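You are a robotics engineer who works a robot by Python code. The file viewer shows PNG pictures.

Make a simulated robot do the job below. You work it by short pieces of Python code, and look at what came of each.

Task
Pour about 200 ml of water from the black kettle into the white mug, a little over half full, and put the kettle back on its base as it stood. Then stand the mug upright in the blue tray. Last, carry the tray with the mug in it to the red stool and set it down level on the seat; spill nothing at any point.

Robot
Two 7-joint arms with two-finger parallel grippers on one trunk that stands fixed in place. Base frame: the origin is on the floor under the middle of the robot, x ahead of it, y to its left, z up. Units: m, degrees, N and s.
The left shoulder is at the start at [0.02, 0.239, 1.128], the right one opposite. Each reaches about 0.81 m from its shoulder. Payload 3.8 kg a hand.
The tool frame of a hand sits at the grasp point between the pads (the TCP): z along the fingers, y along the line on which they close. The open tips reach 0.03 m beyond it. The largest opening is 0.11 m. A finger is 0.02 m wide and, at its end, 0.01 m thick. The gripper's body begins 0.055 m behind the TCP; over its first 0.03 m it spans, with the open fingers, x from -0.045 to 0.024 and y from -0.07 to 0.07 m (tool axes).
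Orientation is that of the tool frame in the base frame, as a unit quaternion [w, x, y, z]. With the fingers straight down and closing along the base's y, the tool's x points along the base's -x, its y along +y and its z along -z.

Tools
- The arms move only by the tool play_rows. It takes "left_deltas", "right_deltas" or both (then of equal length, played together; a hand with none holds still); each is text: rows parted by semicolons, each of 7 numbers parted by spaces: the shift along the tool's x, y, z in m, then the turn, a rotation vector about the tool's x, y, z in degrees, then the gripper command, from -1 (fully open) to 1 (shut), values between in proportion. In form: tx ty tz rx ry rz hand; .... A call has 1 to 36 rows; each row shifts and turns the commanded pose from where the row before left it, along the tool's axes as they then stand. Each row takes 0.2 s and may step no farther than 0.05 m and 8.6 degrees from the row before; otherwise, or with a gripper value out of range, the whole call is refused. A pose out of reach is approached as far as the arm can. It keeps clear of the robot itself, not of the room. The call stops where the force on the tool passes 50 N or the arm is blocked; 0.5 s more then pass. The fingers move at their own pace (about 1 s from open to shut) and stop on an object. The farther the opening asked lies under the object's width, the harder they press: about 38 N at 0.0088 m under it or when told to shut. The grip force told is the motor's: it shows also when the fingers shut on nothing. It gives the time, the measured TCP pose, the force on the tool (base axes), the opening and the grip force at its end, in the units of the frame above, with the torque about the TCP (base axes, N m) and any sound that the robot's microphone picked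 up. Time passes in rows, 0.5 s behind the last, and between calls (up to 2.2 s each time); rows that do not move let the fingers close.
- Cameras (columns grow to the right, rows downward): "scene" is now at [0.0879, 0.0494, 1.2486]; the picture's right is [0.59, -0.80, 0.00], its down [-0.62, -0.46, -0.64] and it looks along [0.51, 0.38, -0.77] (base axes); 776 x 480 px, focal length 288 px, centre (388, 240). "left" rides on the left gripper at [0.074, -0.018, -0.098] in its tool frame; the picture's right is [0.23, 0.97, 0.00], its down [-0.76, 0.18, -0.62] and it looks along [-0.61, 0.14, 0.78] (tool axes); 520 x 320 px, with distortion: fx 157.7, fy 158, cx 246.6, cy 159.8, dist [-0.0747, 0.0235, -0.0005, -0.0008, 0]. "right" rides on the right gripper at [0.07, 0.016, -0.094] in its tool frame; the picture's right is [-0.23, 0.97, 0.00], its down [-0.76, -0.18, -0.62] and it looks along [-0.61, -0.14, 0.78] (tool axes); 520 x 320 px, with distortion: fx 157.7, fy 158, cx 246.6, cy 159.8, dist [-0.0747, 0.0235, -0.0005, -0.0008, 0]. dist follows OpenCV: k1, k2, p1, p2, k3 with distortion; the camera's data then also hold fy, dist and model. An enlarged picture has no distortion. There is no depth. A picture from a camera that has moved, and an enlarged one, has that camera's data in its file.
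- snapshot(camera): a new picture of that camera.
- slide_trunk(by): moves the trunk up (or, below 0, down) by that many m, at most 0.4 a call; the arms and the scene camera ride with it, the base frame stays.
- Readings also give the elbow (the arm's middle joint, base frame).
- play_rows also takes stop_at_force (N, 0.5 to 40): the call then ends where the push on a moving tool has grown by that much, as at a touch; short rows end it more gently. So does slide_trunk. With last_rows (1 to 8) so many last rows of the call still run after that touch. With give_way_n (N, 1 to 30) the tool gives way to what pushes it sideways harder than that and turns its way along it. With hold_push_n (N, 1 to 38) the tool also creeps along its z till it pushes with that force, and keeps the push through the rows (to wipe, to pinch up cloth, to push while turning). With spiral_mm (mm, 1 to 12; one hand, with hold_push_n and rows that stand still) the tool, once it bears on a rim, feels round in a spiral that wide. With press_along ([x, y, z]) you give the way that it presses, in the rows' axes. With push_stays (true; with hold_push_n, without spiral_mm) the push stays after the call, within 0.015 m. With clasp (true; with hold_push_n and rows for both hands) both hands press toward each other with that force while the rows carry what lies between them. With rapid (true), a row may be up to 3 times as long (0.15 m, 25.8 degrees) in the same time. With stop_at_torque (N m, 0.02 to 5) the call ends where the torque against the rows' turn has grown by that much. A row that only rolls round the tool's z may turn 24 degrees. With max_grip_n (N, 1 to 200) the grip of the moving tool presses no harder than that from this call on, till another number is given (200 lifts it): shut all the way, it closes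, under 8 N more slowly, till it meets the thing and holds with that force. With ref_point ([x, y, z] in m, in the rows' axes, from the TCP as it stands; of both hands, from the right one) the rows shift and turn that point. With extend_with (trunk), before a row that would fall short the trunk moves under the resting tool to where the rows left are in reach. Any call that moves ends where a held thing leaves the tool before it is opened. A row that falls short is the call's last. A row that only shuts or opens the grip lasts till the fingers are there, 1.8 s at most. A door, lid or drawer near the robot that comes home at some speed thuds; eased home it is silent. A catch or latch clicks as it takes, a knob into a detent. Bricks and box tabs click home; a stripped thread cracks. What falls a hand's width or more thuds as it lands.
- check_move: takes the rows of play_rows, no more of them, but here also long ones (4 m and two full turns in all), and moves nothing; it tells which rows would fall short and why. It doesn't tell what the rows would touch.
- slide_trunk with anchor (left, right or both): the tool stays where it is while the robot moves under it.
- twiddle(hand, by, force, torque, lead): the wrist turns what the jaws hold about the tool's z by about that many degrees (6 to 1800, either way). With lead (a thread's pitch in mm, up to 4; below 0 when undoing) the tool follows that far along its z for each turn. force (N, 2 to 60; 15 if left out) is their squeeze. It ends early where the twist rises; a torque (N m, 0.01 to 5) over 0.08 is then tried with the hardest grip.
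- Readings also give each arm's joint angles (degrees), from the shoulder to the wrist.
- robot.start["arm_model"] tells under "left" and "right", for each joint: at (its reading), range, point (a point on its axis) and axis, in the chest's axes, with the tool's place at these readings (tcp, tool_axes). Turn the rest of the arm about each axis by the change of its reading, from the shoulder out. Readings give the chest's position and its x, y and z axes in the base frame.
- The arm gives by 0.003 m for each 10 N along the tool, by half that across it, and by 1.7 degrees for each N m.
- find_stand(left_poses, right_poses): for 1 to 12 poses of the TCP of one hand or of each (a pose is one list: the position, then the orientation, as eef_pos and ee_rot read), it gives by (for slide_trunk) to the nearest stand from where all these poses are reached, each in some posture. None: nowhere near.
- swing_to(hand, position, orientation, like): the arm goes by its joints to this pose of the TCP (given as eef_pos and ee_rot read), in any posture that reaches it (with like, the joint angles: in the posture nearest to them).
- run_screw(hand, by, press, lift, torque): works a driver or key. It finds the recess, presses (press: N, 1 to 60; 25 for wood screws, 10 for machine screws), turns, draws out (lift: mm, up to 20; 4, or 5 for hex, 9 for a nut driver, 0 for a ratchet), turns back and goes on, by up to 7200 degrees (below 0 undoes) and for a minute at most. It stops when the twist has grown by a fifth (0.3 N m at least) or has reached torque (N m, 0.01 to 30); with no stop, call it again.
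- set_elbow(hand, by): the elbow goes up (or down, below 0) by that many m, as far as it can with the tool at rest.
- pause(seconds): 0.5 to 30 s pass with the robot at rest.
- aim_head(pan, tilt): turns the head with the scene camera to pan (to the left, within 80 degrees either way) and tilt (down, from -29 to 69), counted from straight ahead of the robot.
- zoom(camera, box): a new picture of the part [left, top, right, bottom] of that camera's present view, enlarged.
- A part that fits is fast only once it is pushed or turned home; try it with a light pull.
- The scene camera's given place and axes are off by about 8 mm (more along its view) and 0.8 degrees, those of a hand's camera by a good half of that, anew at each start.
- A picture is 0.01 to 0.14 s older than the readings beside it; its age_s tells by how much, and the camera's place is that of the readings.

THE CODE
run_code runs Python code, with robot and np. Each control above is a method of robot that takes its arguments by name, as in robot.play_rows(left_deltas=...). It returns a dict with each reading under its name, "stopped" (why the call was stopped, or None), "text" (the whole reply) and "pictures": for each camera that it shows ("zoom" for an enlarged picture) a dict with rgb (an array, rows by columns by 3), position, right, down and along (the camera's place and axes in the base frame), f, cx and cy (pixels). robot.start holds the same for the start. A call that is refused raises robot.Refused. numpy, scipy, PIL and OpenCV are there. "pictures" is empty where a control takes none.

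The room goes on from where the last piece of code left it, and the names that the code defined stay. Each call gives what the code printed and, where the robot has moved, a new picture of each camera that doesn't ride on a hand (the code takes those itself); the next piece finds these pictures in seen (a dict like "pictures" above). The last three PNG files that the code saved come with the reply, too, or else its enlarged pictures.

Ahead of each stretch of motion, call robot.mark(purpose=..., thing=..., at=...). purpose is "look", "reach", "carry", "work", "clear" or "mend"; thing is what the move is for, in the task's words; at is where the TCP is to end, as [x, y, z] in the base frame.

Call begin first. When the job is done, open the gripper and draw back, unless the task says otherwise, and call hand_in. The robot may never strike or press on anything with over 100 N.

Request:
begin()

```text
The code runs in /workdir/runs/start0.
clock: 0.0
left_eef_pos: [0.3169, 0.3757, 1.1476]
left_ee_rot: [0.0, 0.0, 1.0, 0.0]
left_wrist_force: [0.1, -0.7, -0.1]
left_ft_torque: [0.01, 0.01, 0.01]
left_width: 0.1099
left_grip_force: 0.0
left_joint angles: [-0.3, 122.6, 19.4, 114.1, 127.1, -91.7, 30.5]
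left_elbow: [0.0478, 0.5025, 1.3109]
right_eef_pos: [0.4183, 0.0543, 1.1212]
right_ee_rot: [0.0, 0.0, 1.0, 0.0]
right_wrist_force: [0.1, -0.7, -0.4]
right_ft_torque: [-0.03, 0.02, 0.05]
right_width: 0.1101
right_grip_force: 0.0
right_joint angles: [102.3, 0.6, -72.5, 75.6, -81.9, 109.8, -101.7]
right_elbow: [0.3327, -0.2127, 1.2094]
trunk travel left (down, up): [-0.225, 0.345]
chest position: [-0.0007, 0.0001, 1.1274]
chest axes: [[1.0, 0.0002, 0.0], [-0.0002, 1.0, 0.0], [0.0, 0.0, 1.0]]
head pan, tilt: [36.4, 50.6]
at 0 s; pictures: scene
```

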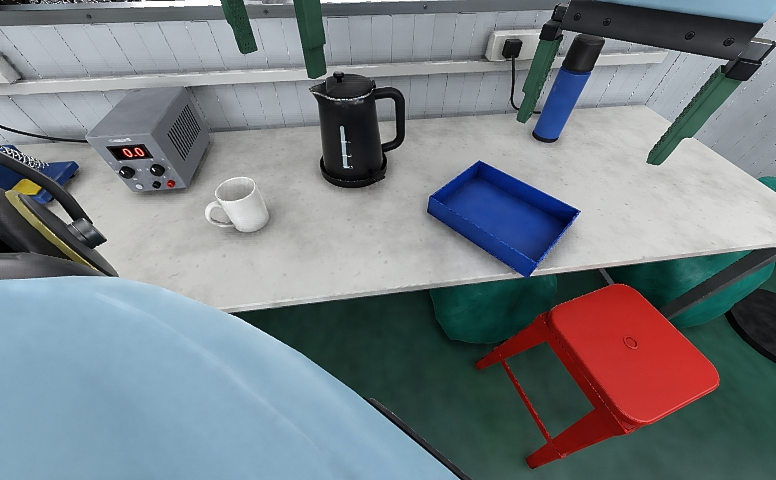

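```python
import json
s=robot.start
for k,v in s.items():
    if k not in('pictures',): print(k, v if k!='text' else '')
p=s['pictures']['scene']
print({k:v for k,v in p.items() if k!='rgb'})
z1=robot.zoom(camera='scene',box=[290,60,430,200])
z2=robot.zoom(camera='scene',box=[190,160,290,250])
z3=robot.zoom(camera='scene',box=[410,140,600,290])
print({k:v for k,v in z1['pictures']['zoom'].items() if k!='rgb'}, z1['pictures']['zoom']['rgb'].shape)
```

```text
stopped None
text 
clock 0.0
left_eef_pos [0.3169, 0.3757, 1.1476]
left_ee_rot [0.0, 0.0, 1.0, 0.0]
left_wrist_force [0.1, -0.7, -0.1]
left_ft_torque [0.01, 0.01, 0.01]
left_width 0.1099
left_grip_force 0.0
left_joint angles [-0.3, 122.6, 19.4, 114.1, 127.1, -91.7, 30.5]
left_elbow [0.0478, 0.5025, 1.3109]
right_eef_pos [0.4183, 0.0543, 1.1212]
right_ee_rot [0.0, 0.0, 1.0, 0.0]
right_wrist_force [0.1, -0.7, -0.4]
right_ft_torque [-0.03, 0.02, 0.05]
right_width 0.1101
right_grip_force 0.0
right_joint angles [102.3, 0.6, -72.5, 75.6, -81.9, 109.8, -101.7]
right_elbow [0.3327, -0.2127, 1.2094]
trunk travel left (down, up) [-0.225, 0.345]
chest position [-0.0007, 0.0001, 1.1274]
chest axes [[1.0, 0.0002, 0.0], [-0.0002, 1.0, 0.0], [0.0, 0.0, 1.0]]
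head pan, tilt [36.4, 50.6]
arm_model {'left': {'at': [-0.33, 122.57, 19.37, 114.1, 127.13, -91.74, 30.49], 'range': [[-66.0, 170.0], [-23.0, 147.0], [-147.0, 147.0], [2.0, 144.0], [-164.0, 164.0], [-115.0, 115.0], [-172.0, 172.0]], 'point': [[0.02, 0.1698, 0.0], [0.02, 0.2388, 0.0], [0.0203, 0.3203, 0.0521], [0.049, 0.5052, 0.1817], [0.1425, 0.4775, 0.2024], [0.3168, 0.3749, 0.2085], [0.3168, 0.3749, 0.1535]], 'axis': [[0.0, -1.0, 0.0], [1.0, 0.0, -0.0058], [-0.0031, -0.8427, -0.5384], [0.327, 0.5079, -0.7969], [-0.8614, 0.5071, -0.0302], [-0.5073, -0.8618, 0.0], [0.0, 0.0, 1.0]], 'slides': [False, False, False, False, False, False, False], 'tcp': [0.3168, 0.3749, 0.0185], 'tool_axes': [[-1.0, -0.0002, 0.0], [-0.0002, 1.0, 0.0], [0.0, 0.0, -1.0]]}, 'right': {'at': [102.33, 0.55, -72.55, 75.56, -81.85, 109.81, -101.68], 'range': [[-66.0, 170.0], [-23.0, 147.0], [-147.0, 147.0], [2.0, 144.0], [-164.0, 164.0], [-115.0, 115.0], [-172.0, 172.0]], 'point': [[0.02, -0.1698, 0.0], [0.02, -0.2388, 0.0], [0.1145, -0.2397, 0.0207], [0.3333, -0.2137, 0.0776], [0.3798, -0.1333, 0.1138], [0.4183, 0.0532, 0.1824], [0.4183, 0.0532, 0.1274]], 'axis': [[0.0, -1.0, 0.0], [0.2136, 0.0, -0.9769], [0.9769, -0.0097, 0.2135], [-0.2066, -0.2999, 0.9313], [0.1902, 0.9214, 0.3389], [-0.9793, 0.2022, 0.0001], [-0.0001, 0.0001, -1.0]], 'slides': [False, False, False, False, False, False, False], 'tcp': [0.4183, 0.0532, -0.0076], 'tool_axes': [[-1.0, -0.0003, 0.0001], [-0.0003, 1.0, 0.0001], [-0.0001, 0.0001, -1.0]]}}
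{'position': array([0.0879, 0.0494, 1.2486]), 'right': array([ 0.5941, -0.8044,  0.    ]), 'down': array([-0.6212, -0.4588, -0.6353]), 'along': array([ 0.511 ,  0.3774, -0.7723]), 'f': 287.5, 'cx': 388.0, 'cy': 240.0, 'age_s': 0.037}
{'position': array([0.0879, 0.0494, 1.2486]), 'right': array([ 0.5941, -0.8044,  0.    ]), 'down': array([-0.6212, -0.4588, -0.6353]), 'along': array([ 0.511 ,  0.3774, -0.7723]), 'f': 985.9, 'cx': 484.0, 'cy': 617.1, 'age_s': 0.037} (480, 776, 3)
at 0 s; pictures: 002_zoom.png, 003_zoom.png, 004_zoom.png
```

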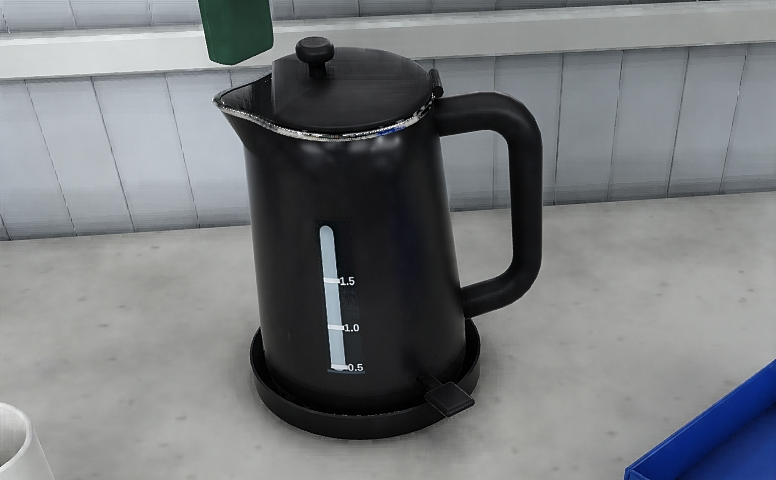

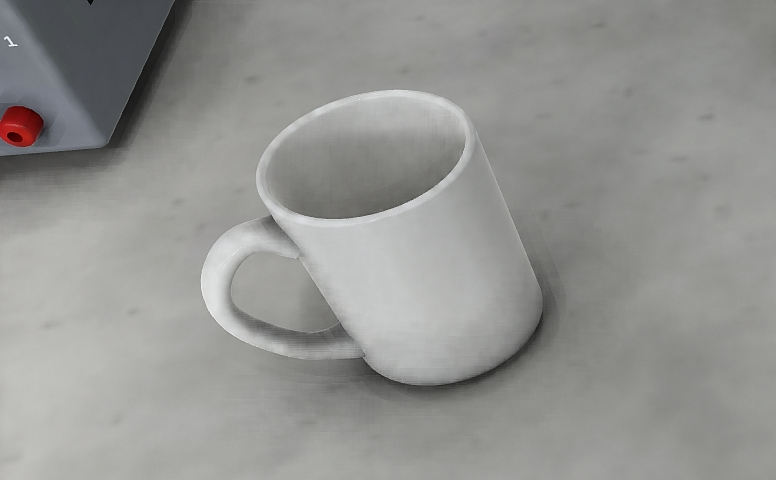

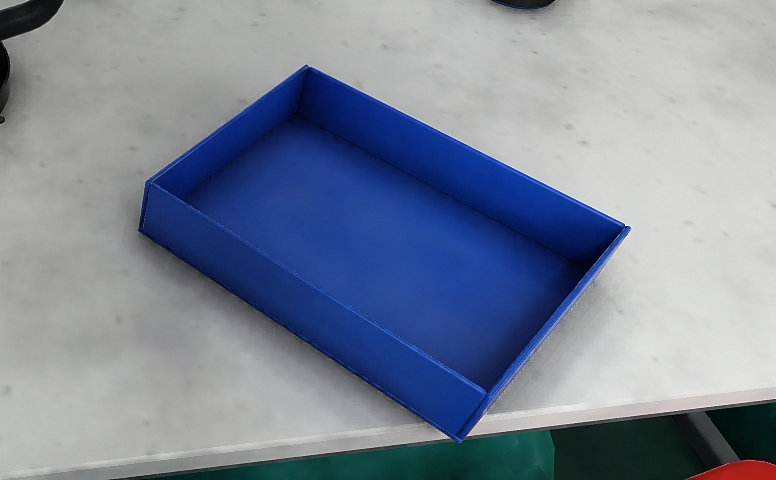

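```python
from PIL import Image
import cv2
P={}
P['s0']=robot.start['pictures']['scene']
for c in('left','right'):
    r=robot.snapshot(camera=c)
    p=r['pictures'][c]; P[c+'0']=p
    print(c,{k:v for k,v in p.items() if k!='rgb'})
    Image.fromarray(p['rgb']).resize((1040,640),Image.LANCZOS).save(c+'0.png')
Image.fromarray(P['s0']['rgb']).resize((1552,960),Image.LANCZOS).save('s0.png')
```

```text
left {'position': array([0.2419, 0.357 , 1.2441]), 'right': array([-2.279e-01,  9.737e-01,  8.000e-04]), 'down': array([0.7611, 0.1776, 0.6239]), 'along': array([ 0.6073,  0.1429, -0.7815]), 'f': 157.7, 'cx': 246.6, 'cy': 159.8, 'fy': 158.0, 'dist': array([-0.0747,  0.0235, -0.0005, -0.0008,  0.    ]), 'model': 'radial', 'age_s': 0.017}
right {'position': array([0.3477, 0.0696, 1.2151]), 'right': array([2.265e-01, 9.741e-01, 3.000e-04]), 'down': array([ 0.7606, -0.1771,  0.6246]), 'along': array([ 0.6084, -0.1412, -0.7809]), 'f': 157.7, 'cx': 246.6, 'cy': 159.8, 'fy': 158.0, 'dist': array([-0.0747,  0.0235, -0.0005, -0.0008,  0.    ]), 'model': 'radial', 'age_s': 0.034}
at 0 s; pictures: left0.png, right0.png, s0.png
```

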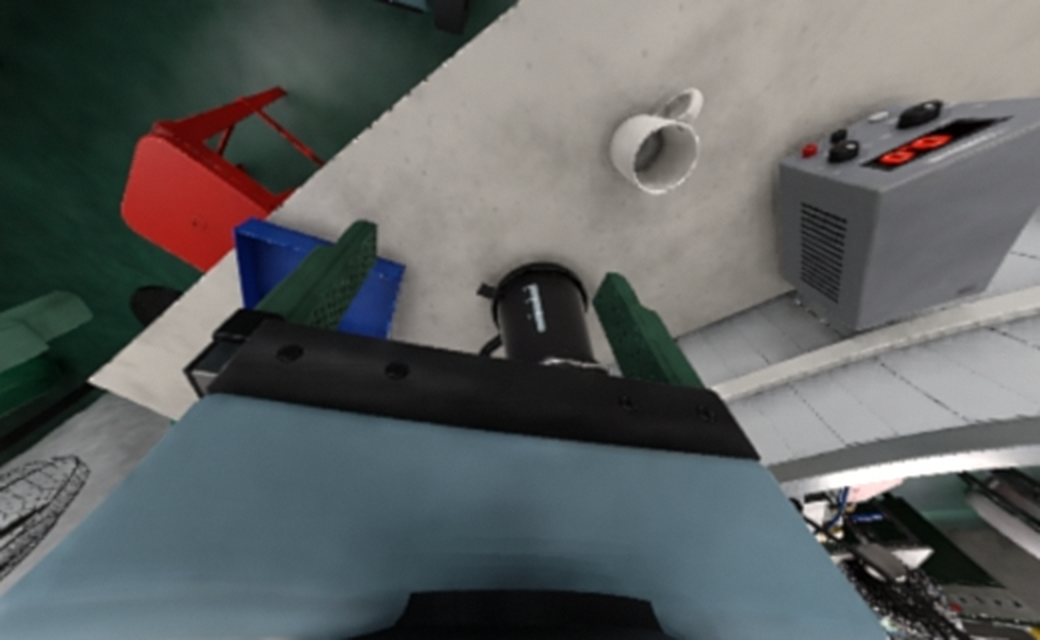

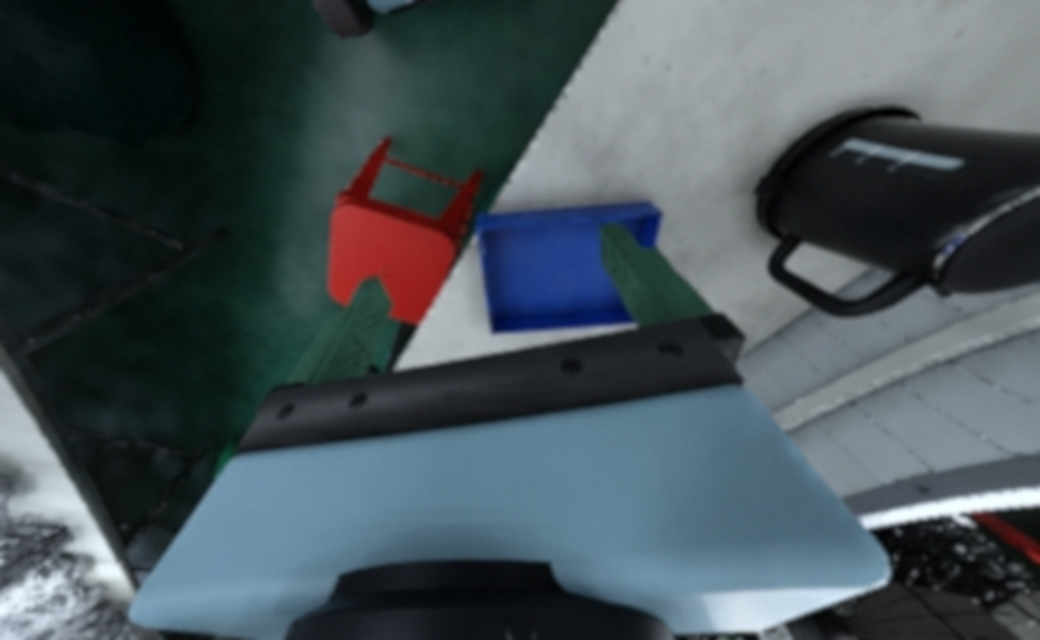

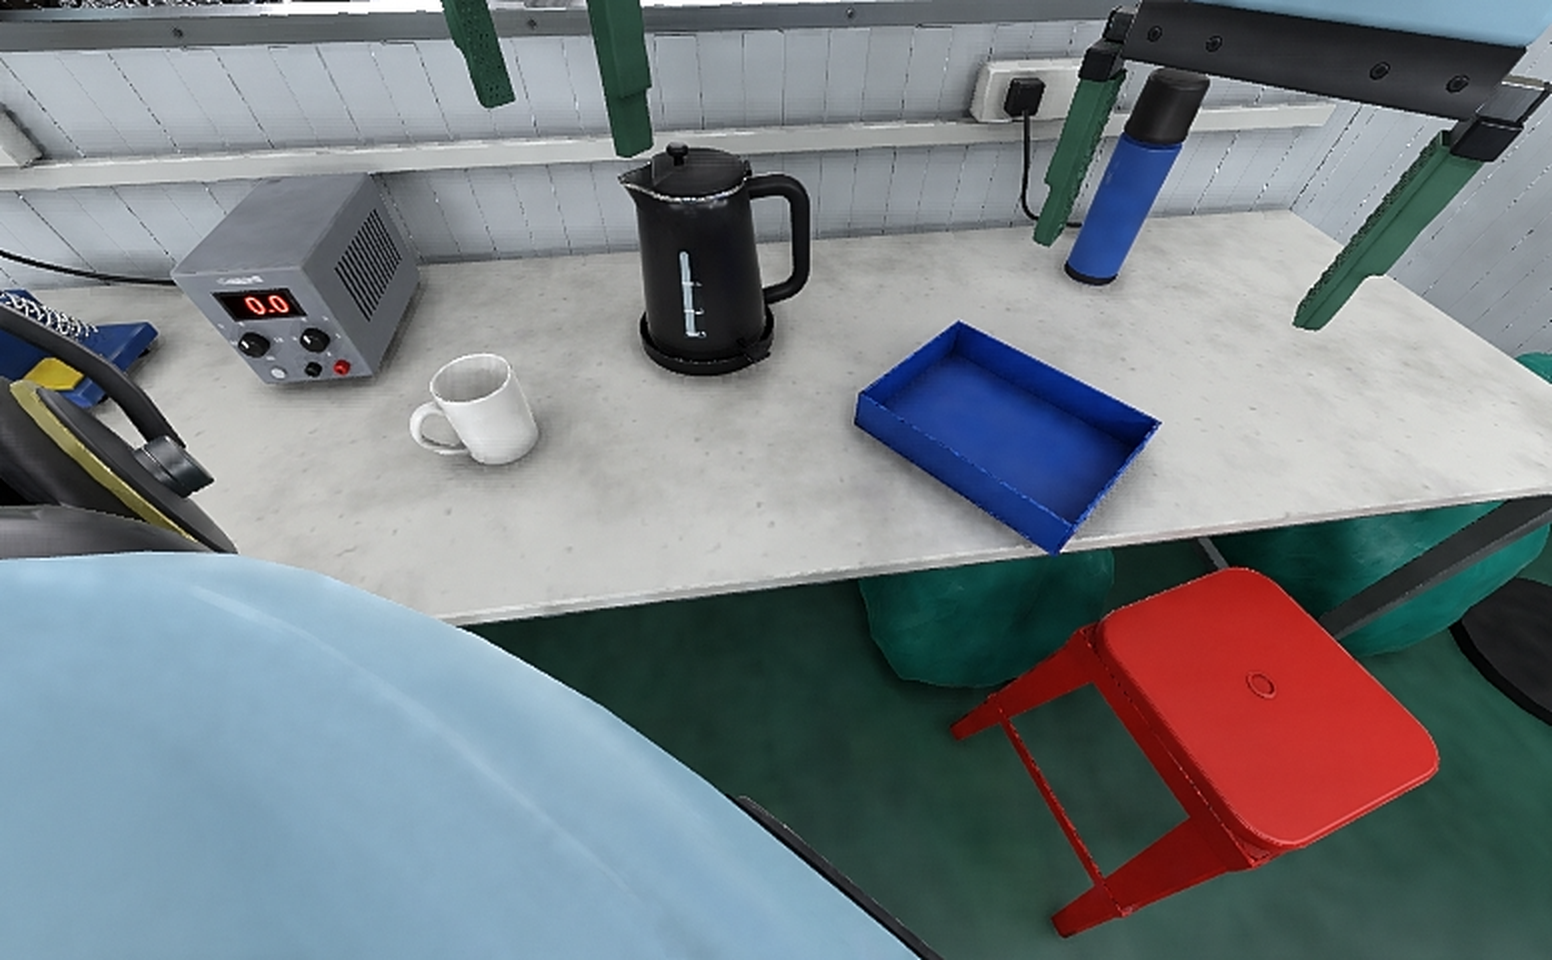

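```python
def ray(p,u,v):
    if 'dist' in p and p.get('dist') is not None and np.any(p['dist']):
        K=np.array([[p['f'],0,p['cx']],[0,p.get('fy',p['f']),p['cy']],[0,0,1]])
        xy=cv2.undistortPointsIter(np.array([[[u,v]]],float),K,np.array(p['dist'],float),None,None,(cv2.TERM_CRITERIA_COUNT|cv2.TERM_CRITERIA_EPS,100,1e-9))[0,0]
    else: xy=[(u-p['cx'])/p['f'],(v-p['cy'])/p.get('fy',p['f'])]
    d=np.array(p['along'])+xy[0]*np.array(p['right'])+xy[1]*np.array(p['down'])
    return np.array(p['position'],float),d/np.linalg.norm(d)
def proj(p,X):
    X=np.atleast_2d(np.array(X,float))-np.array(p['position'])
    c=np.stack([X@p['right'],X@p['down'],X@p['along']],1)
    x=c[:,0]/c[:,2];y=c[:,1]/c[:,2]
    if 'dist' in p and p.get('dist') is not None and np.any(p['dist']):
        k1,k2,p1,p2,k3=p['dist'];r2=x*x+y*y;s=1+k1*r2+k2*r2**2+k3*r2**3
        x,y=x*s+2*p1*x*y+p2*(r2+2*x*x),y*s+p1*(r2+2*y*y)+2*p2*x*y
    return np.stack([x*p['f']+p['cx'],y*p.get('fy',p['f'])+p['cy']],1)
def onz(p,u,v,z):
    o,d=ray(p,u,v);return o+d*(z-o[2])/d[2]
def tri(*obs):
    A=np.zeros((3,3));b=np.zeros(3);R=[ray(*o) for o in obs]
    for o,d in R:
        M=np.eye(3)-np.outer(d,d);A+=M;b+=M@o
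    X=np.linalg.solve(A,b)
    return X,[round(float(np.linalg.norm(np.cross(X-o,d))),4) for o,d in R]
np.set_printoptions(precision=4,suppress=True,linewidth=150)
def Z(cam,box,name=None):
    p=robot.zoom(camera=cam,box=box)['pictures']['zoom']
    if name: P[name]=p
    return p
P['zk']=z1['pictures']['zoom'];P['zm']=z2['pictures']['zoom'];P['zt']=z3['pictures']['zoom']
Z('right',[220,80,350,180],'rt');Z('right',[360,40,520,170],'rk');Z('left',[280,30,380,110],'lm')
print({k:v for k,v in P['rt'].items() if k!='rgb'},P['rt']['rgb'].shape)
```

```text
{'position': array([0.3477, 0.0696, 1.2151]), 'right': array([0.2265, 0.9741, 0.0003]), 'down': array([ 0.7606, -0.1771,  0.6246]), 'along': array([ 0.6084, -0.1412, -0.7809]), 'f': 486.6, 'cx': 134.9, 'cy': 256.5, 'age_s': 0.034} (321, 520, 3)
at 0 s; pictures: 007_zoom.png, 008_zoom.png, 009_zoom.png
```

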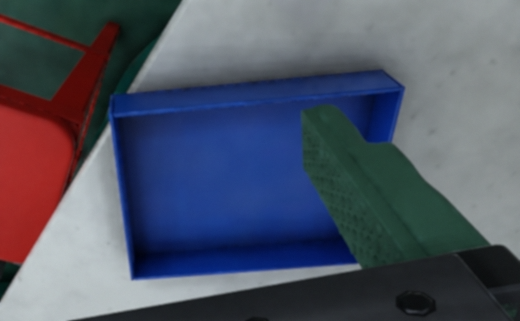

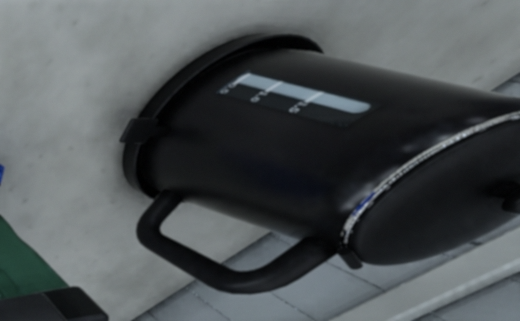

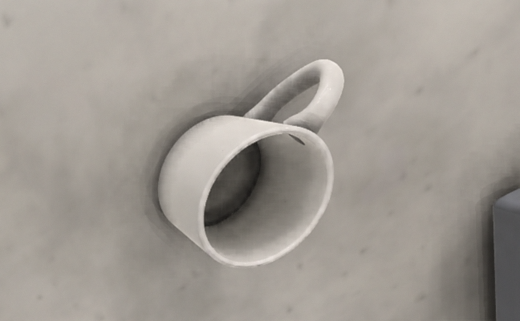

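```python
print(tri((P['zt'],487,394),(P['rt'],111,98)))
print(tri((P['zt'],148,181),(P['rt'],404,88)))
print(tri((P['zt'],629,228),(P['rt'],133,279)))
print(tri((P['zt'],139,231),(P['rt'],383,70)))
Z('left',[100,90,220,180],'lt');Z('left',[220,115,320,195],'lk');Z('scene',[530,270,740,450],'zs')
```

```text
(array([0.4896, 0.0137, 0.8166]), [0.0028, 0.0028])
(array([0.5427, 0.2629, 0.8028]), [0.0032, 0.0032])
(array([ 0.709 , -0.0203,  0.7937]), [0.004, 0.004])
(array([0.5457, 0.266 , 0.7487]), [0.0027, 0.0027])
at 0 s; pictures: 010_zoom.png, 011_zoom.png, 012_zoom.png
```

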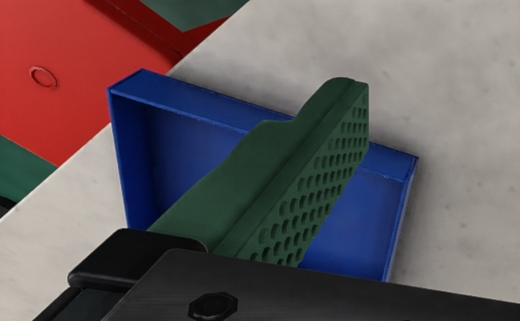

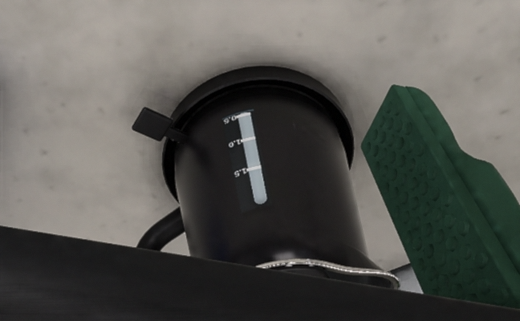

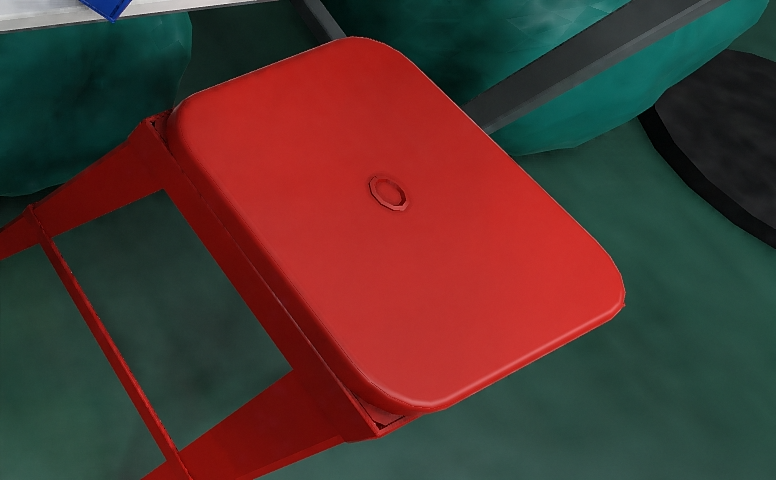

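```python
Z('scene',[345,70,425,160],'zh');Z('scene',[295,60,385,120],'zsp');Z('scene',[310,135,400,195],'zb')
```

```text
at 0 s; pictures: 013_zoom.png, 014_zoom.png, 015_zoom.png
```

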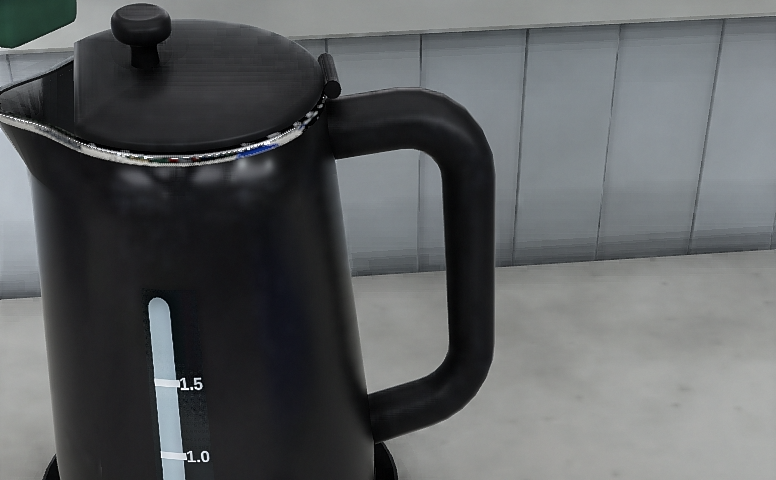

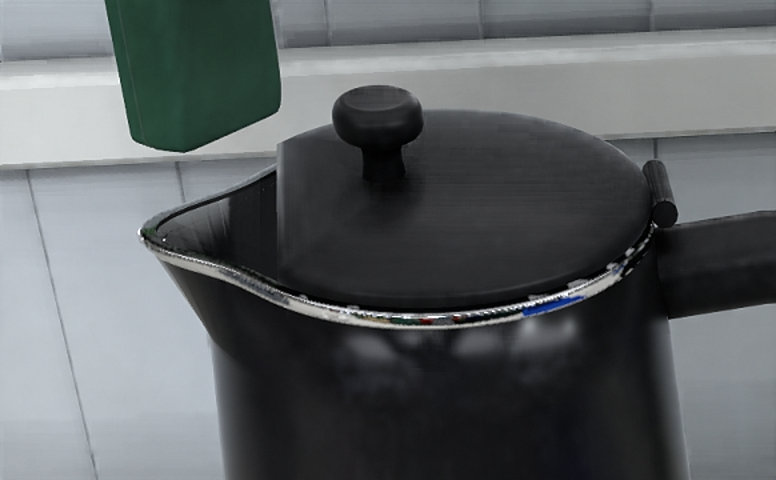

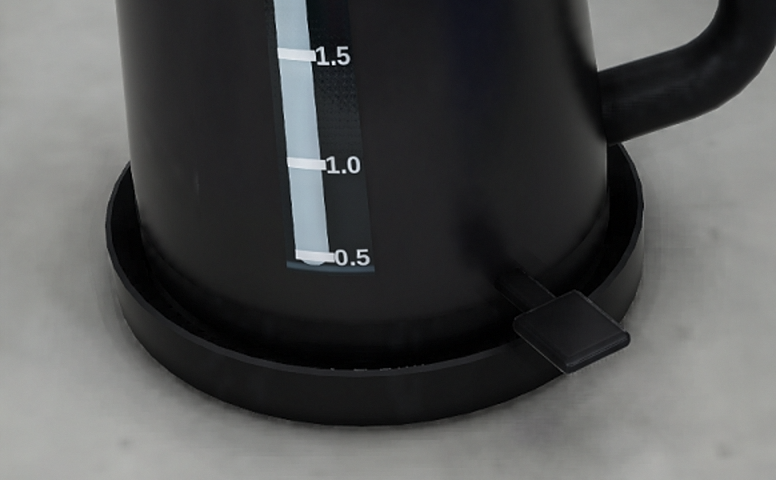

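```python
Z('scene',[210,0,340,85],'zfl');Z('scene',[500,40,750,180],'zfr');Z('right',[150,60,260,170],'rs')
```

```text
at 0 s; pictures: 016_zoom.png, 017_zoom.png, 018_zoom.png
```

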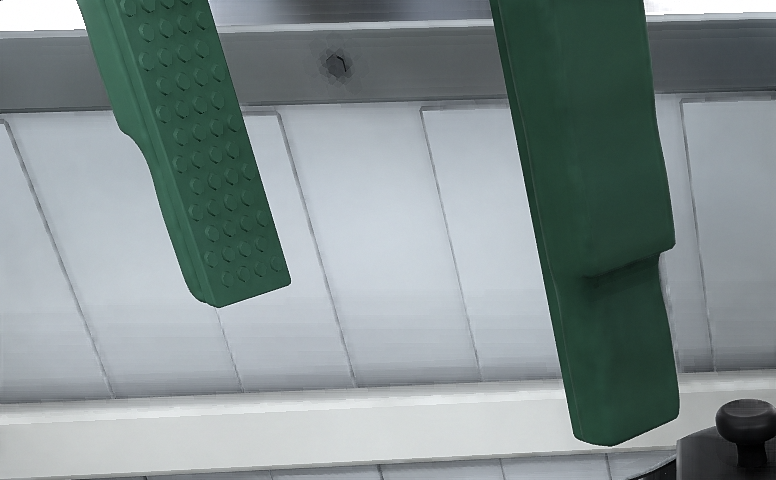

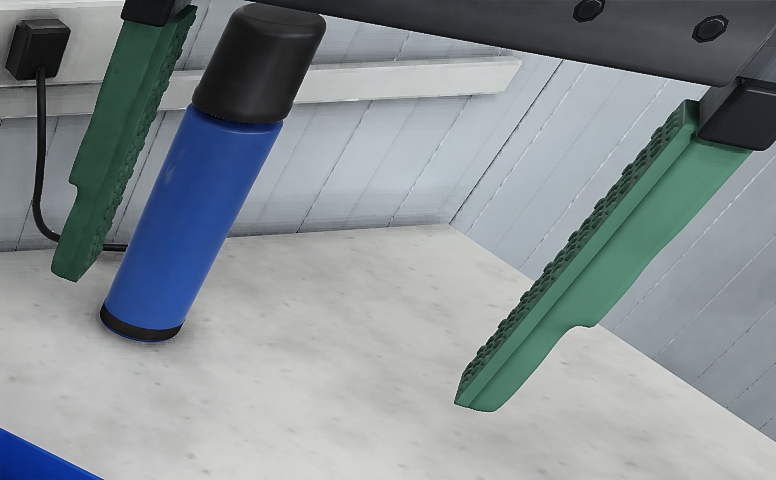

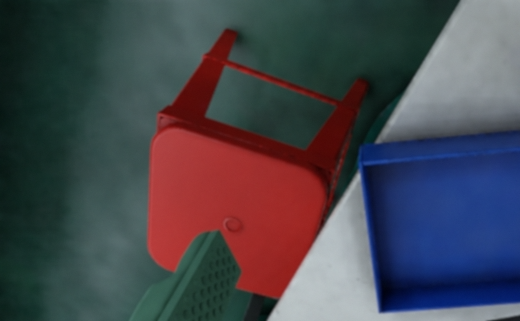

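```python
from scipy.optimize import least_squares
from scipy.spatial.transform import Rotation as Rot
camof={'s0':'s','zk':'s','zm':'s','zt':'s','zs':'s','zh':'s','zsp':'s','zb':'s','zfl':'s','zfr':'s','rt':'r','rk':'r','rs':'r','right0':'r','lm':'l','lt':'l','lk':'l','left0':'l'}
def corr(p,e):
    # e: camera-frame position offset (right,down,along) and rotvec in camera frame
    M=np.stack([p['right'],p['down'],p['along']],1)
    U,_,Vt=np.linalg.svd(M);M=U@Vt
    q=dict(p);q['position']=np.array(p['position'])+M@e[:3]
    M2=M@Rot.from_rotvec(e[3:]).as_matrix()
    q['right'],q['down'],q['along']=M2[:,0],M2[:,1],M2[:,2]
    return q
obs={
'At':[('zt',487,394),('rt',111,98),('lt',108,88)],
'Ab':[('zt',459,442),('lt',141,68)],
'Bt':[('zt',148,181),('rt',404,88),('lt',410,183)],
'Bb':[('zt',139,231),('rt',383,70),('lt',418,157)],
'Dt':[('zt',629,228),('rt',133,279)],
'ring':[('zs',389,193),('lt',43,77),('rs',232,224)],
'g05':[('zb',313,257),('lk',245,115),('rk',241,80)],
'g10':[('zb',305,163),('lk',249,141),('rk',272,90)],
'g15':[('zb',296,54),('lk',254,170),('rk',310,99)],
'gtop':[('zh',158,297),('lk',261,205),('rk',371,108)],
'lev1':[('zb',570,373),('lk',145,107)],
'lev2':[('zb',631,341),('lk',132,128),('rk',120,141)],
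'foot1':[('s0',1062/2,932/2),('rs',231,33)],
'foot2':[('s0',957/2,735/2),('rs',362,82)],
'hinge':[('zh',333,90),('rk',342,251)],
}
known=[('zfl',218,308,[0.3069,0.4307,1.1176]),('zfl',291,284,[0.3269,0.4307,1.1176]),('zfr',454,403,[0.4083,-0.0007,1.0912]),('zfr',76,283,[0.4083,0.1093,1.0912])]
for n,u,v,X in known: print(n,u,v,proj(P[n],X))
names=list(obs)
X0=np.array([tri(*[(P[n],u,v) for n,u,v in obs[k]])[0] for k in names])
def res(x):
    E={'s':x[0:6],'l':x[6:12],'r':x[12:18]};X=x[18:].reshape(-1,3);r=[]
    for k,Xi in zip(names,X):
        for n,u,v in obs[k]:
            sg=2.0 if n not in('s0',) else 1.5
            if k.startswith('foot') or k=='hinge': sg*=2
            r+=list((proj(corr(P[n],E[camof[n]]),Xi)[0]-[u,v])/sg)
    for n,u,v,Xk in known: r+=list((proj(corr(P[n],E['s']),Xk)[0]-[u,v])/6)
    r+=list(x[0:3]/[.004,.004,.007])+list(x[3:6]/np.radians(.5))
    for o in(6,12): r+=list(x[o:o+3]/.003)+list(x[o+3:o+6]/np.radians(.3))
    D=dict(zip(names,X))
    r+=[(D['At'][2]-D['Bt'][2])/.001,(D['At'][2]-D['Dt'][2])/.001,(D['Ab'][2]-D['Bb'][2])/.001,(D['foot1'][2]-.008)/.008,(D['foot2'][2]-.008)/.008]
    r+=list((D['At'][:2]-D['Ab'][:2])/.002)+list((D['Bt'][:2]-D['Bb'][:2])/.002)
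    return np.array(r)
so=least_squares(res,np.r_[np.zeros(18),X0.ravel()],x_scale=0.01)
E={'s':so.x[0:6],'l':so.x[6:12],'r':so.x[12:18]}
print(so.cost,len(so.fun))
for k in E: print(k,E[k][:3],np.degrees(E[k][3:]))
cov=np.linalg.inv(so.jac.T@so.jac);sd=np.sqrt(np.diag(cov))[18:].reshape(-1,3)
for k,Xi,s_ in zip(names,so.x[18:].reshape(-1,3),sd): print(k,Xi,s_)
print(np.round(so.fun,1))
```

```text
zfl 218 308 [[222.759  319.2981]]
zfl 291 284 [[297.6607 293.1923]]
zfr 454 403 [[425.1974 388.6918]]
zfr 76 283 [[ 64.5048 276.7541]]
38.77707069621934 113
s [-0.0002 -0.0026  0.0092] [ 0.2093 -0.0019 -0.4921]
l [-0.0007  0.0025 -0.0028] [-0.3033 -0.0442  0.2825]
r [ 0.0009  0.0079 -0.0114] [0.2702 0.4689 0.0329]
At [0.5022 0.0172 0.8073] [0.004  0.0019 0.005 ]
Ab [0.5037 0.0154 0.7594] [0.0041 0.002  0.0056]
Bt [0.5436 0.2699 0.8071] [0.0044 0.0024 0.005 ]
Bb [0.5428 0.2698 0.7593] [0.0045 0.0024 0.0056]
Dt [ 0.7018 -0.0129  0.8071] [0.0066 0.0027 0.0051]
ring [ 0.6729 -0.2793  0.5272] [0.0092 0.0083 0.0135]
g05 [0.5013 0.4853 0.8159] [0.0044 0.0047 0.0053]
g10 [0.5053 0.4875 0.846 ] [0.0044 0.0046 0.0049]
g15 [0.5078 0.488  0.8802] [0.0043 0.0046 0.0044]
gtop [0.5063 0.4864 0.9209] [0.0042 0.0045 0.0039]
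lev1 [0.5244 0.4047 0.796 ] [0.0048 0.0038 0.0056]
lev2 [0.546  0.3978 0.7979] [0.0048 0.0037 0.0055]
foot1 [ 0.4274 -0.3191  0.006 ] [0.008  0.008  0.0079]
foot2 [ 0.6076 -0.0361  0.0073] [0.0093 0.0084 0.008 ]
hinge [0.5978 0.4655 0.9763] [0.0086 0.008  0.0053]
[-1.   1.7  0.3  3.9 -0.3 -0.8 -0.7 -0.2 -0.3 -0.4 -0.2 -0.   0.4 -0.4 -0.9  0.2  0.4 -0.4 -0.3 -0.6  0.4  0.5 -0.3 -1.2 -1.6 -0.8  0.2 -0.4  0.5
  0.2 -1.2 -0.8  0.3  0.3  0.1  0.4  0.6 -0.2  0.6  0.2  0.6  0.2  0.7 -0.5  0.7  0.6  0.5  0.3  1.5  0.2 -0.6 -0.4 -0.4 -0.3 -0.5  0.2 -0.1  0.1
 -0.2  0.4 -0.2 -0.1 -0.1 -0.  -0.4  0.1  0.3 -1.4 -0.9 -0.9  0.1 -0.7 -0.4 -0.4  0.   0.   0.   0.  -0.7 -0.4  0.  -0.7  0.2 -0.7  0.8 -0.4 -0.1
 -0.7  1.3  0.4 -0.  -1.  -0.2  0.8 -0.9 -1.  -0.1  0.9  0.3  2.6 -3.8  0.9  1.6  0.1  0.2  0.3  0.2 -0.2 -0.1 -0.7  0.9  0.4  0.1]
at 0 s; pictures: none, as the robot has not moved
```

```python
obs['At']=[('zt',487,394),('rt',109,116),('lt',108,88)]
obs['Ab']=[('zt',459,442),('lt',141,68),('rt',112,95)]
so=least_squares(res,so.x,x_scale=0.01)
E={'s':so.x[0:6],'l':so.x[6:12],'r':so.x[12:18]}
print(so.cost,len(so.fun))
for k in E: print(k,E[k][:3],np.degrees(E[k][3:]))
cov=np.linalg.inv(so.jac.T@so.jac);sd=np.sqrt(np.diag(cov))[18:].reshape(-1,3)
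for k,Xi,s_ in zip(names,so.x[18:].reshape(-1,3),sd): print(k,Xi,s_)
print(np.round(so.fun,1))
def up(name,k=2,out=None,gamma=0.6):
    im=(255*(P[name]['rgb']/255.)**gamma).astype(np.uint8)
    Image.fromarray(im).resize((im.shape[1]*k,im.shape[0]*k),Image.LANCZOS).save(out or name+'_up.png')
up('rk');up('lm',gamma=1.3);up('zk')
```

```text
24.042275093240143 115
s [ 0.0019 -0.0037  0.0084] [ 0.0045 -0.2326 -0.6091]
l [ 0.0005  0.0031 -0.0012] [-0.1883  0.0706  0.0696]
r [ 0.002   0.004  -0.0113] [0.2096 0.3353 0.3391]
At [0.5088 0.0157 0.8028] [0.0041 0.002  0.0051]
Ab [0.5084 0.0146 0.7541] [0.0041 0.002  0.0057]
Bt [0.5453 0.272  0.8028] [0.0044 0.0024 0.0051]
Bb [0.5446 0.2718 0.7542] [0.0045 0.0024 0.0057]
Dt [ 0.7046 -0.013   0.8027] [0.0066 0.0027 0.0052]
ring [ 0.676  -0.2807  0.5219] [0.0092 0.0084 0.0136]
g05 [0.502  0.488  0.8125] [0.0044 0.0047 0.0054]
g10 [0.5061 0.4901 0.8429] [0.0044 0.0047 0.0049]
g15 [0.5086 0.4906 0.8773] [0.0044 0.0046 0.0045]
gtop [0.5072 0.489  0.9183] [0.0042 0.0045 0.0039]
lev1 [0.5258 0.4072 0.7921] [0.0048 0.0039 0.0057]
lev2 [0.5471 0.4001 0.7944] [0.0049 0.0038 0.0056]
foot1 [ 0.4245 -0.3182  0.0061] [0.008  0.008  0.0079]
foot2 [ 0.6051 -0.0352  0.0072] [0.0093 0.0084 0.008 ]
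hinge [0.5988 0.4677 0.9741] [0.0089 0.0083 0.0055]
[ 0.5  0.6  1.  -0.5 -0.4  0.6 -0.4 -0.4 -0.1 -0.1 -0.3  0.1 -0.6  0.3  0.2  0.5 -0.6 -0.2 -0.1 -0.1 -0.6  0.2  0.7  0.1 -0.5 -0.3 -1.2  0.2 -0.1
 -0.3  0.2 -0.5 -0.7  0.5  0.3  0.2  0.2  0.4  0.5 -0.3  0.6  0.2  0.6  0.1  0.7 -0.5  0.7  0.6  0.4  0.2  1.5  0.2 -0.7 -0.3 -0.5 -0.3 -0.5  0.4
 -0.1  0.1 -0.2  0.3 -0.3 -0.1 -0.2 -0.2 -0.5  0.3  0.1 -1.4 -1.2 -0.7  0.1 -0.8 -0.5 -0.4  0.   0.1  0.1  0.1 -0.7 -0.5  0.1 -0.8 -0.2 -0.4  0.4
 -0.3  0.5 -0.9  1.2  0.  -0.5 -1.2  0.2  1.  -0.4 -0.6  0.2  0.2  0.7  1.3 -3.8  0.7  1.1  1.1 -0.1  0.  -0.1 -0.2 -0.1  0.2  0.5  0.3  0.1]
at 0 s; pictures: rk_up.png, lm_up.png, zk_up.png
```

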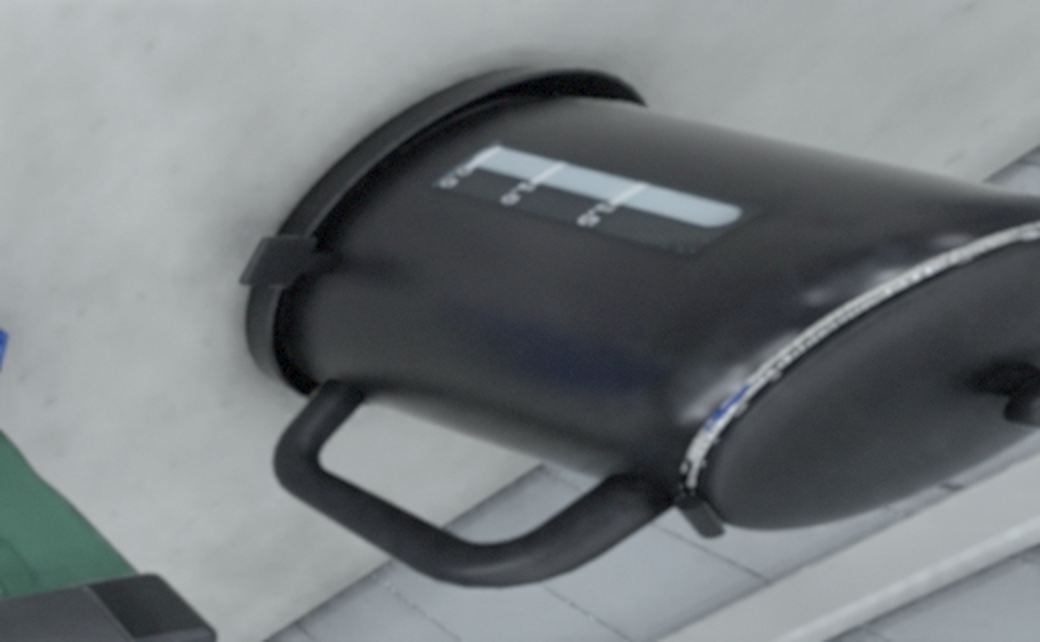

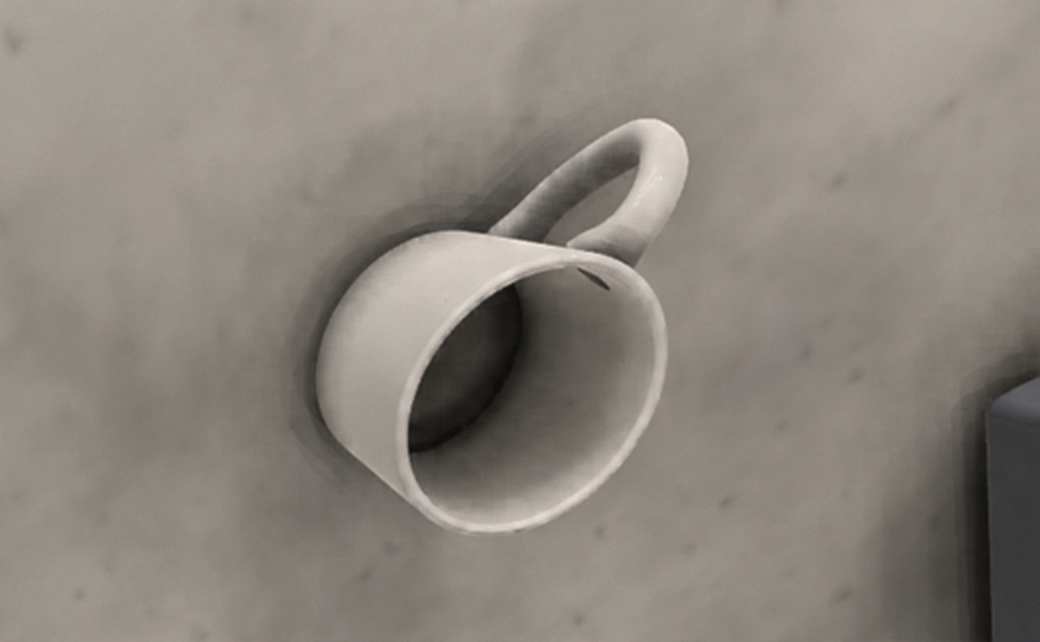

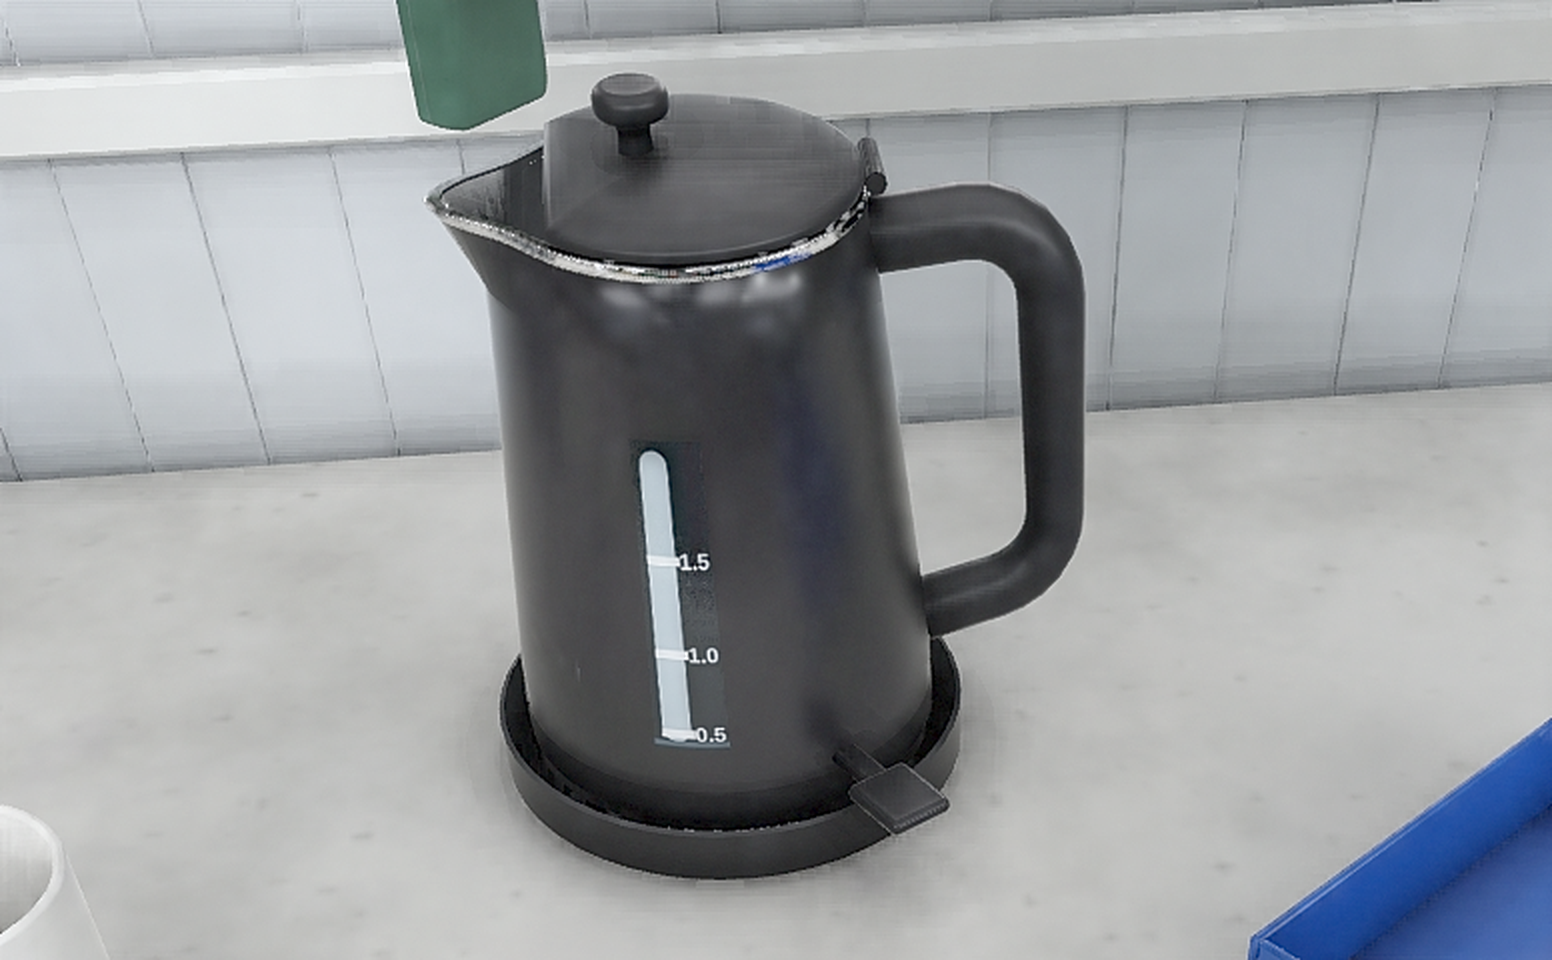

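```python
def TR(pos,q): return np.array(pos,float),Rot.from_quat([q[1],q[2],q[3],q[0]]).as_matrix()
TL0=TR(s['left_eef_pos'],s['left_ee_rot']);TR0=TR(s['right_eef_pos'],s['right_ee_rot'])
fing=[('zfl',218,308,TL0,1,1),('zfl',291,284,TL0,-1,1),('zfr',454,403,TR0,1,-1),('zfr',76,283,TR0,1,1),
('rt',303,110,TR0,1,1),('rt',304,166,TR0,-1,1),('rs',218,230,TR0,1,-1),('rs',241,271,TR0,-1,-1),
('lt',368,84,TL0,1,-1),('lt',368,148,TL0,-1,-1),('lk',392,85,TL0,1,1),('lk',362,143,TL0,-1,1)]
for n,u,v,T,sx,sy in fing: print(n,u,v,proj(P[n],T[0]+T[1]@[sx*.01,sy*.055,.03]))
mugrim={'zm':[(256,178),(262,156),(290,126),(340,99),(398,89),(445,99),(470,120),(476,141),(465,170),(430,199),(385,219),(335,226),(290,221),(265,203)],
'lm':[(396/2,440/2),(408/2,378/2),(450/2,314/2),(510/2,268/2),(580/2,251/2),(640/2,274/2),(668/2,345/2),(650/2,420/2),(600/2,484/2),(540/2,524/2),(485/2,533/2),(420/2,508/2)]}
def circ_res(p,pts,c,r):
    out=[]
    for u,v in pts:
        X=onz(p,u,v,c[2]);out.append(np.linalg.norm(X[:2]-c[:2])-r)
    return out
NX=len(names)*3
def res2(x):
    E={'s':x[0:6],'l':x[6:12],'r':x[12:18]};X=x[18:18+NX].reshape(-1,3);ex=x[18+NX:];r=[]
    C={n:corr(P[n],E[camof[n]]) for n in camof}
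    for k,Xi in zip(names,X):
        for n,u,v in obs[k]:
            sg=1.5
            if k.startswith('foot') or k=='hinge': sg*=2.5
            r+=list((proj(C[n],Xi)[0]-[u,v])/sg)
    for n,u,v,T,sx,sy in fing: r+=list((proj(C[n],T[0]+T[1]@[sx*ex[0],sy*ex[1],ex[2]])[0]-[u,v])/3)
    r+=[(ex[0]-.01)/.001,(ex[1]-.055)/.001,(ex[2]-.03)/.0015]
    r+=list(x[0:3]/[.005,.005,.010])+list(x[3:6]/np.radians(.5))
    for o in(6,12): r+=list(x[o:o+3]/[.003,.003,.006])+list(x[o+3:o+6]/np.radians(.3))
    D=dict(zip(names,X))
    r+=[(D['At'][2]-D['Bt'][2])/.001,(D['At'][2]-D['Dt'][2])/.001,(D['Ab'][2]-D['Bb'][2])/.001,(D['foot1'][2]-.008)/.008,(D['foot2'][2]-.008)/.008]
    r+=list((D['At'][:2]-D['Ab'][:2])/.002)+list((D['Bt'][:2]-D['Bb'][:2])/.002)
    for n in mugrim: r+=list(np.array(circ_res(C[n],mugrim[n],ex[3:6],ex[6]))/.001)
    return np.array(r)
so2=least_squares(res2,np.r_[so.x,.01,.055,.03,.3,.55,.85,.04],x_scale=0.01)
x=so2.x;E={'s':x[0:6],'l':x[6:12],'r':x[12:18]}
print(so2.cost,len(so2.fun))
for k in E: print(k,E[k][:3],np.degrees(E[k][3:]))
sd=np.sqrt(np.diag(np.linalg.inv(so2.jac.T@so2.jac)))
for k,Xi,s_ in zip(names,x[18:18+NX].reshape(-1,3),sd[18:18+NX].reshape(-1,3)): print(k,Xi,s_)
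print(x[18+NX:],sd[18+NX:])
print(np.round(so2.fun,1))
```

```text
zfl 218 308 [[222.759  319.2981]]
zfl 291 284 [[297.6607 293.1923]]
zfr 454 403 [[425.1974 388.6918]]
zfr 76 283 [[ 64.5048 276.7541]]
rt 303 110 [[333.9254 110.8189]]
rt 304 166 [[332.3743 176.2667]]
rs 218 230 [[213.3715 233.6994]]
rs 241 271 [[239.4009 281.3912]]
lt 368 84 [[365.5269 104.7244]]
lt 368 148 [[365.6256 172.7061]]
lk 392 85 [[402.1393 111.2423]]
lk 362 143 [[366.6711 175.1004]]
25.85418358847249 160
s [ 0.0007 -0.0016  0.0098] [ 0.2276 -0.0549 -0.6552]
l [ 0.0003  0.0059 -0.0029] [-0.0312  0.0872  0.1563]
r [ 0.003   0.0033 -0.0128] [0.0453 0.1133 0.489 ]
At [0.5083 0.0156 0.8039] [0.0023 0.0013 0.0035]
Ab [0.5079 0.0144 0.7554] [0.0023 0.0013 0.0039]
Bt [0.5458 0.2715 0.8037] [0.0024 0.0013 0.0034]
Bb [0.5449 0.2712 0.7554] [0.0025 0.0014 0.0039]
Dt [ 0.7046 -0.0134  0.8038] [0.0039 0.0018 0.0036]
ring [ 0.6737 -0.279   0.5265] [0.0065 0.0062 0.0103]
g05 [0.5042 0.4889 0.8112] [0.0023 0.0024 0.0034]
g10 [0.5083 0.4912 0.8416] [0.0022 0.0023 0.0031]
g15 [0.5107 0.4917 0.8761] [0.0021 0.0021 0.0028]
gtop [0.5091 0.4901 0.9174] [0.002  0.002  0.0026]
lev1 [0.5276 0.4075 0.7913] [0.0026 0.002  0.0036]
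lev2 [0.5489 0.4003 0.7938] [0.0026 0.002  0.0036]
foot1 [ 0.4282 -0.317   0.0067] [0.0076 0.008  0.008 ]
foot2 [ 0.6091 -0.0358  0.0075] [0.009  0.0084 0.008 ]
hinge [0.6009 0.4688 0.9734] [0.0073 0.007  0.0047]
[0.0094 0.0554 0.0321 0.273  0.5741 0.8533 0.0398] [0.0003 0.0004 0.0013 0.0012 0.0018 0.0021 0.0003]
[ 1.   0.8  1.5 -0.8  0.   0.5 -0.2 -0.4  0.2 -0.2 -0.3  0.1 -0.7  0.   0.3  0.5 -1.  -0.4 -0.  -0.3 -0.7 -0.   0.6  0.1 -0.5 -0.3 -1.1  0.2 -0.2
  0.  -0.  -0.2 -0.3  0.5  0.2  0.2  0.1  0.5  0.3 -0.3  0.7  0.1  0.8 -0.   0.5 -0.6  0.8  0.5  0.6 -0.2  1.5  0.3 -1.  -1.  -0.4 -1.1 -1.   0.6
 -0.1  0.1 -0.3  0.4 -0.4 -0.2 -0.2 -0.2 -0.8  0.4  0.  -1.1 -0.8 -0.4  0.1 -0.6 -0.3 -0.3  0.   0.   0.   0.  -0.  -0.1 -0.2 -0.1 -0.4 -0.   0.5
  0.  -0.1  0.2  0.   0.1  0.2 -0.2 -0.  -0.1 -0.1 -0.2 -0.1 -0.2  0.3  0.2 -0.2  0.9 -0.6  0.4  1.4  0.1 -0.3  1.   0.5 -0.1 -1.3  0.1  2.  -0.5
 -0.1  0.3  0.5  1.   1.1 -2.1  0.2  0.4  1.6  0.1  0.1 -0.  -0.2 -0.1  0.2  0.6  0.4  0.1 -0.   0.2 -0.   0.8  0.7 -0.4 -0.4  0.3  0.9  0.3  0.4
 -0.3  0.4 -0.2 -0.2  0.1 -0.2 -0.3 -0.4 -0.3 -0.1  0.3 -0.4 -0.1 -0.9 -0.2]
at 0 s; pictures: none, as the robot has not moved
```

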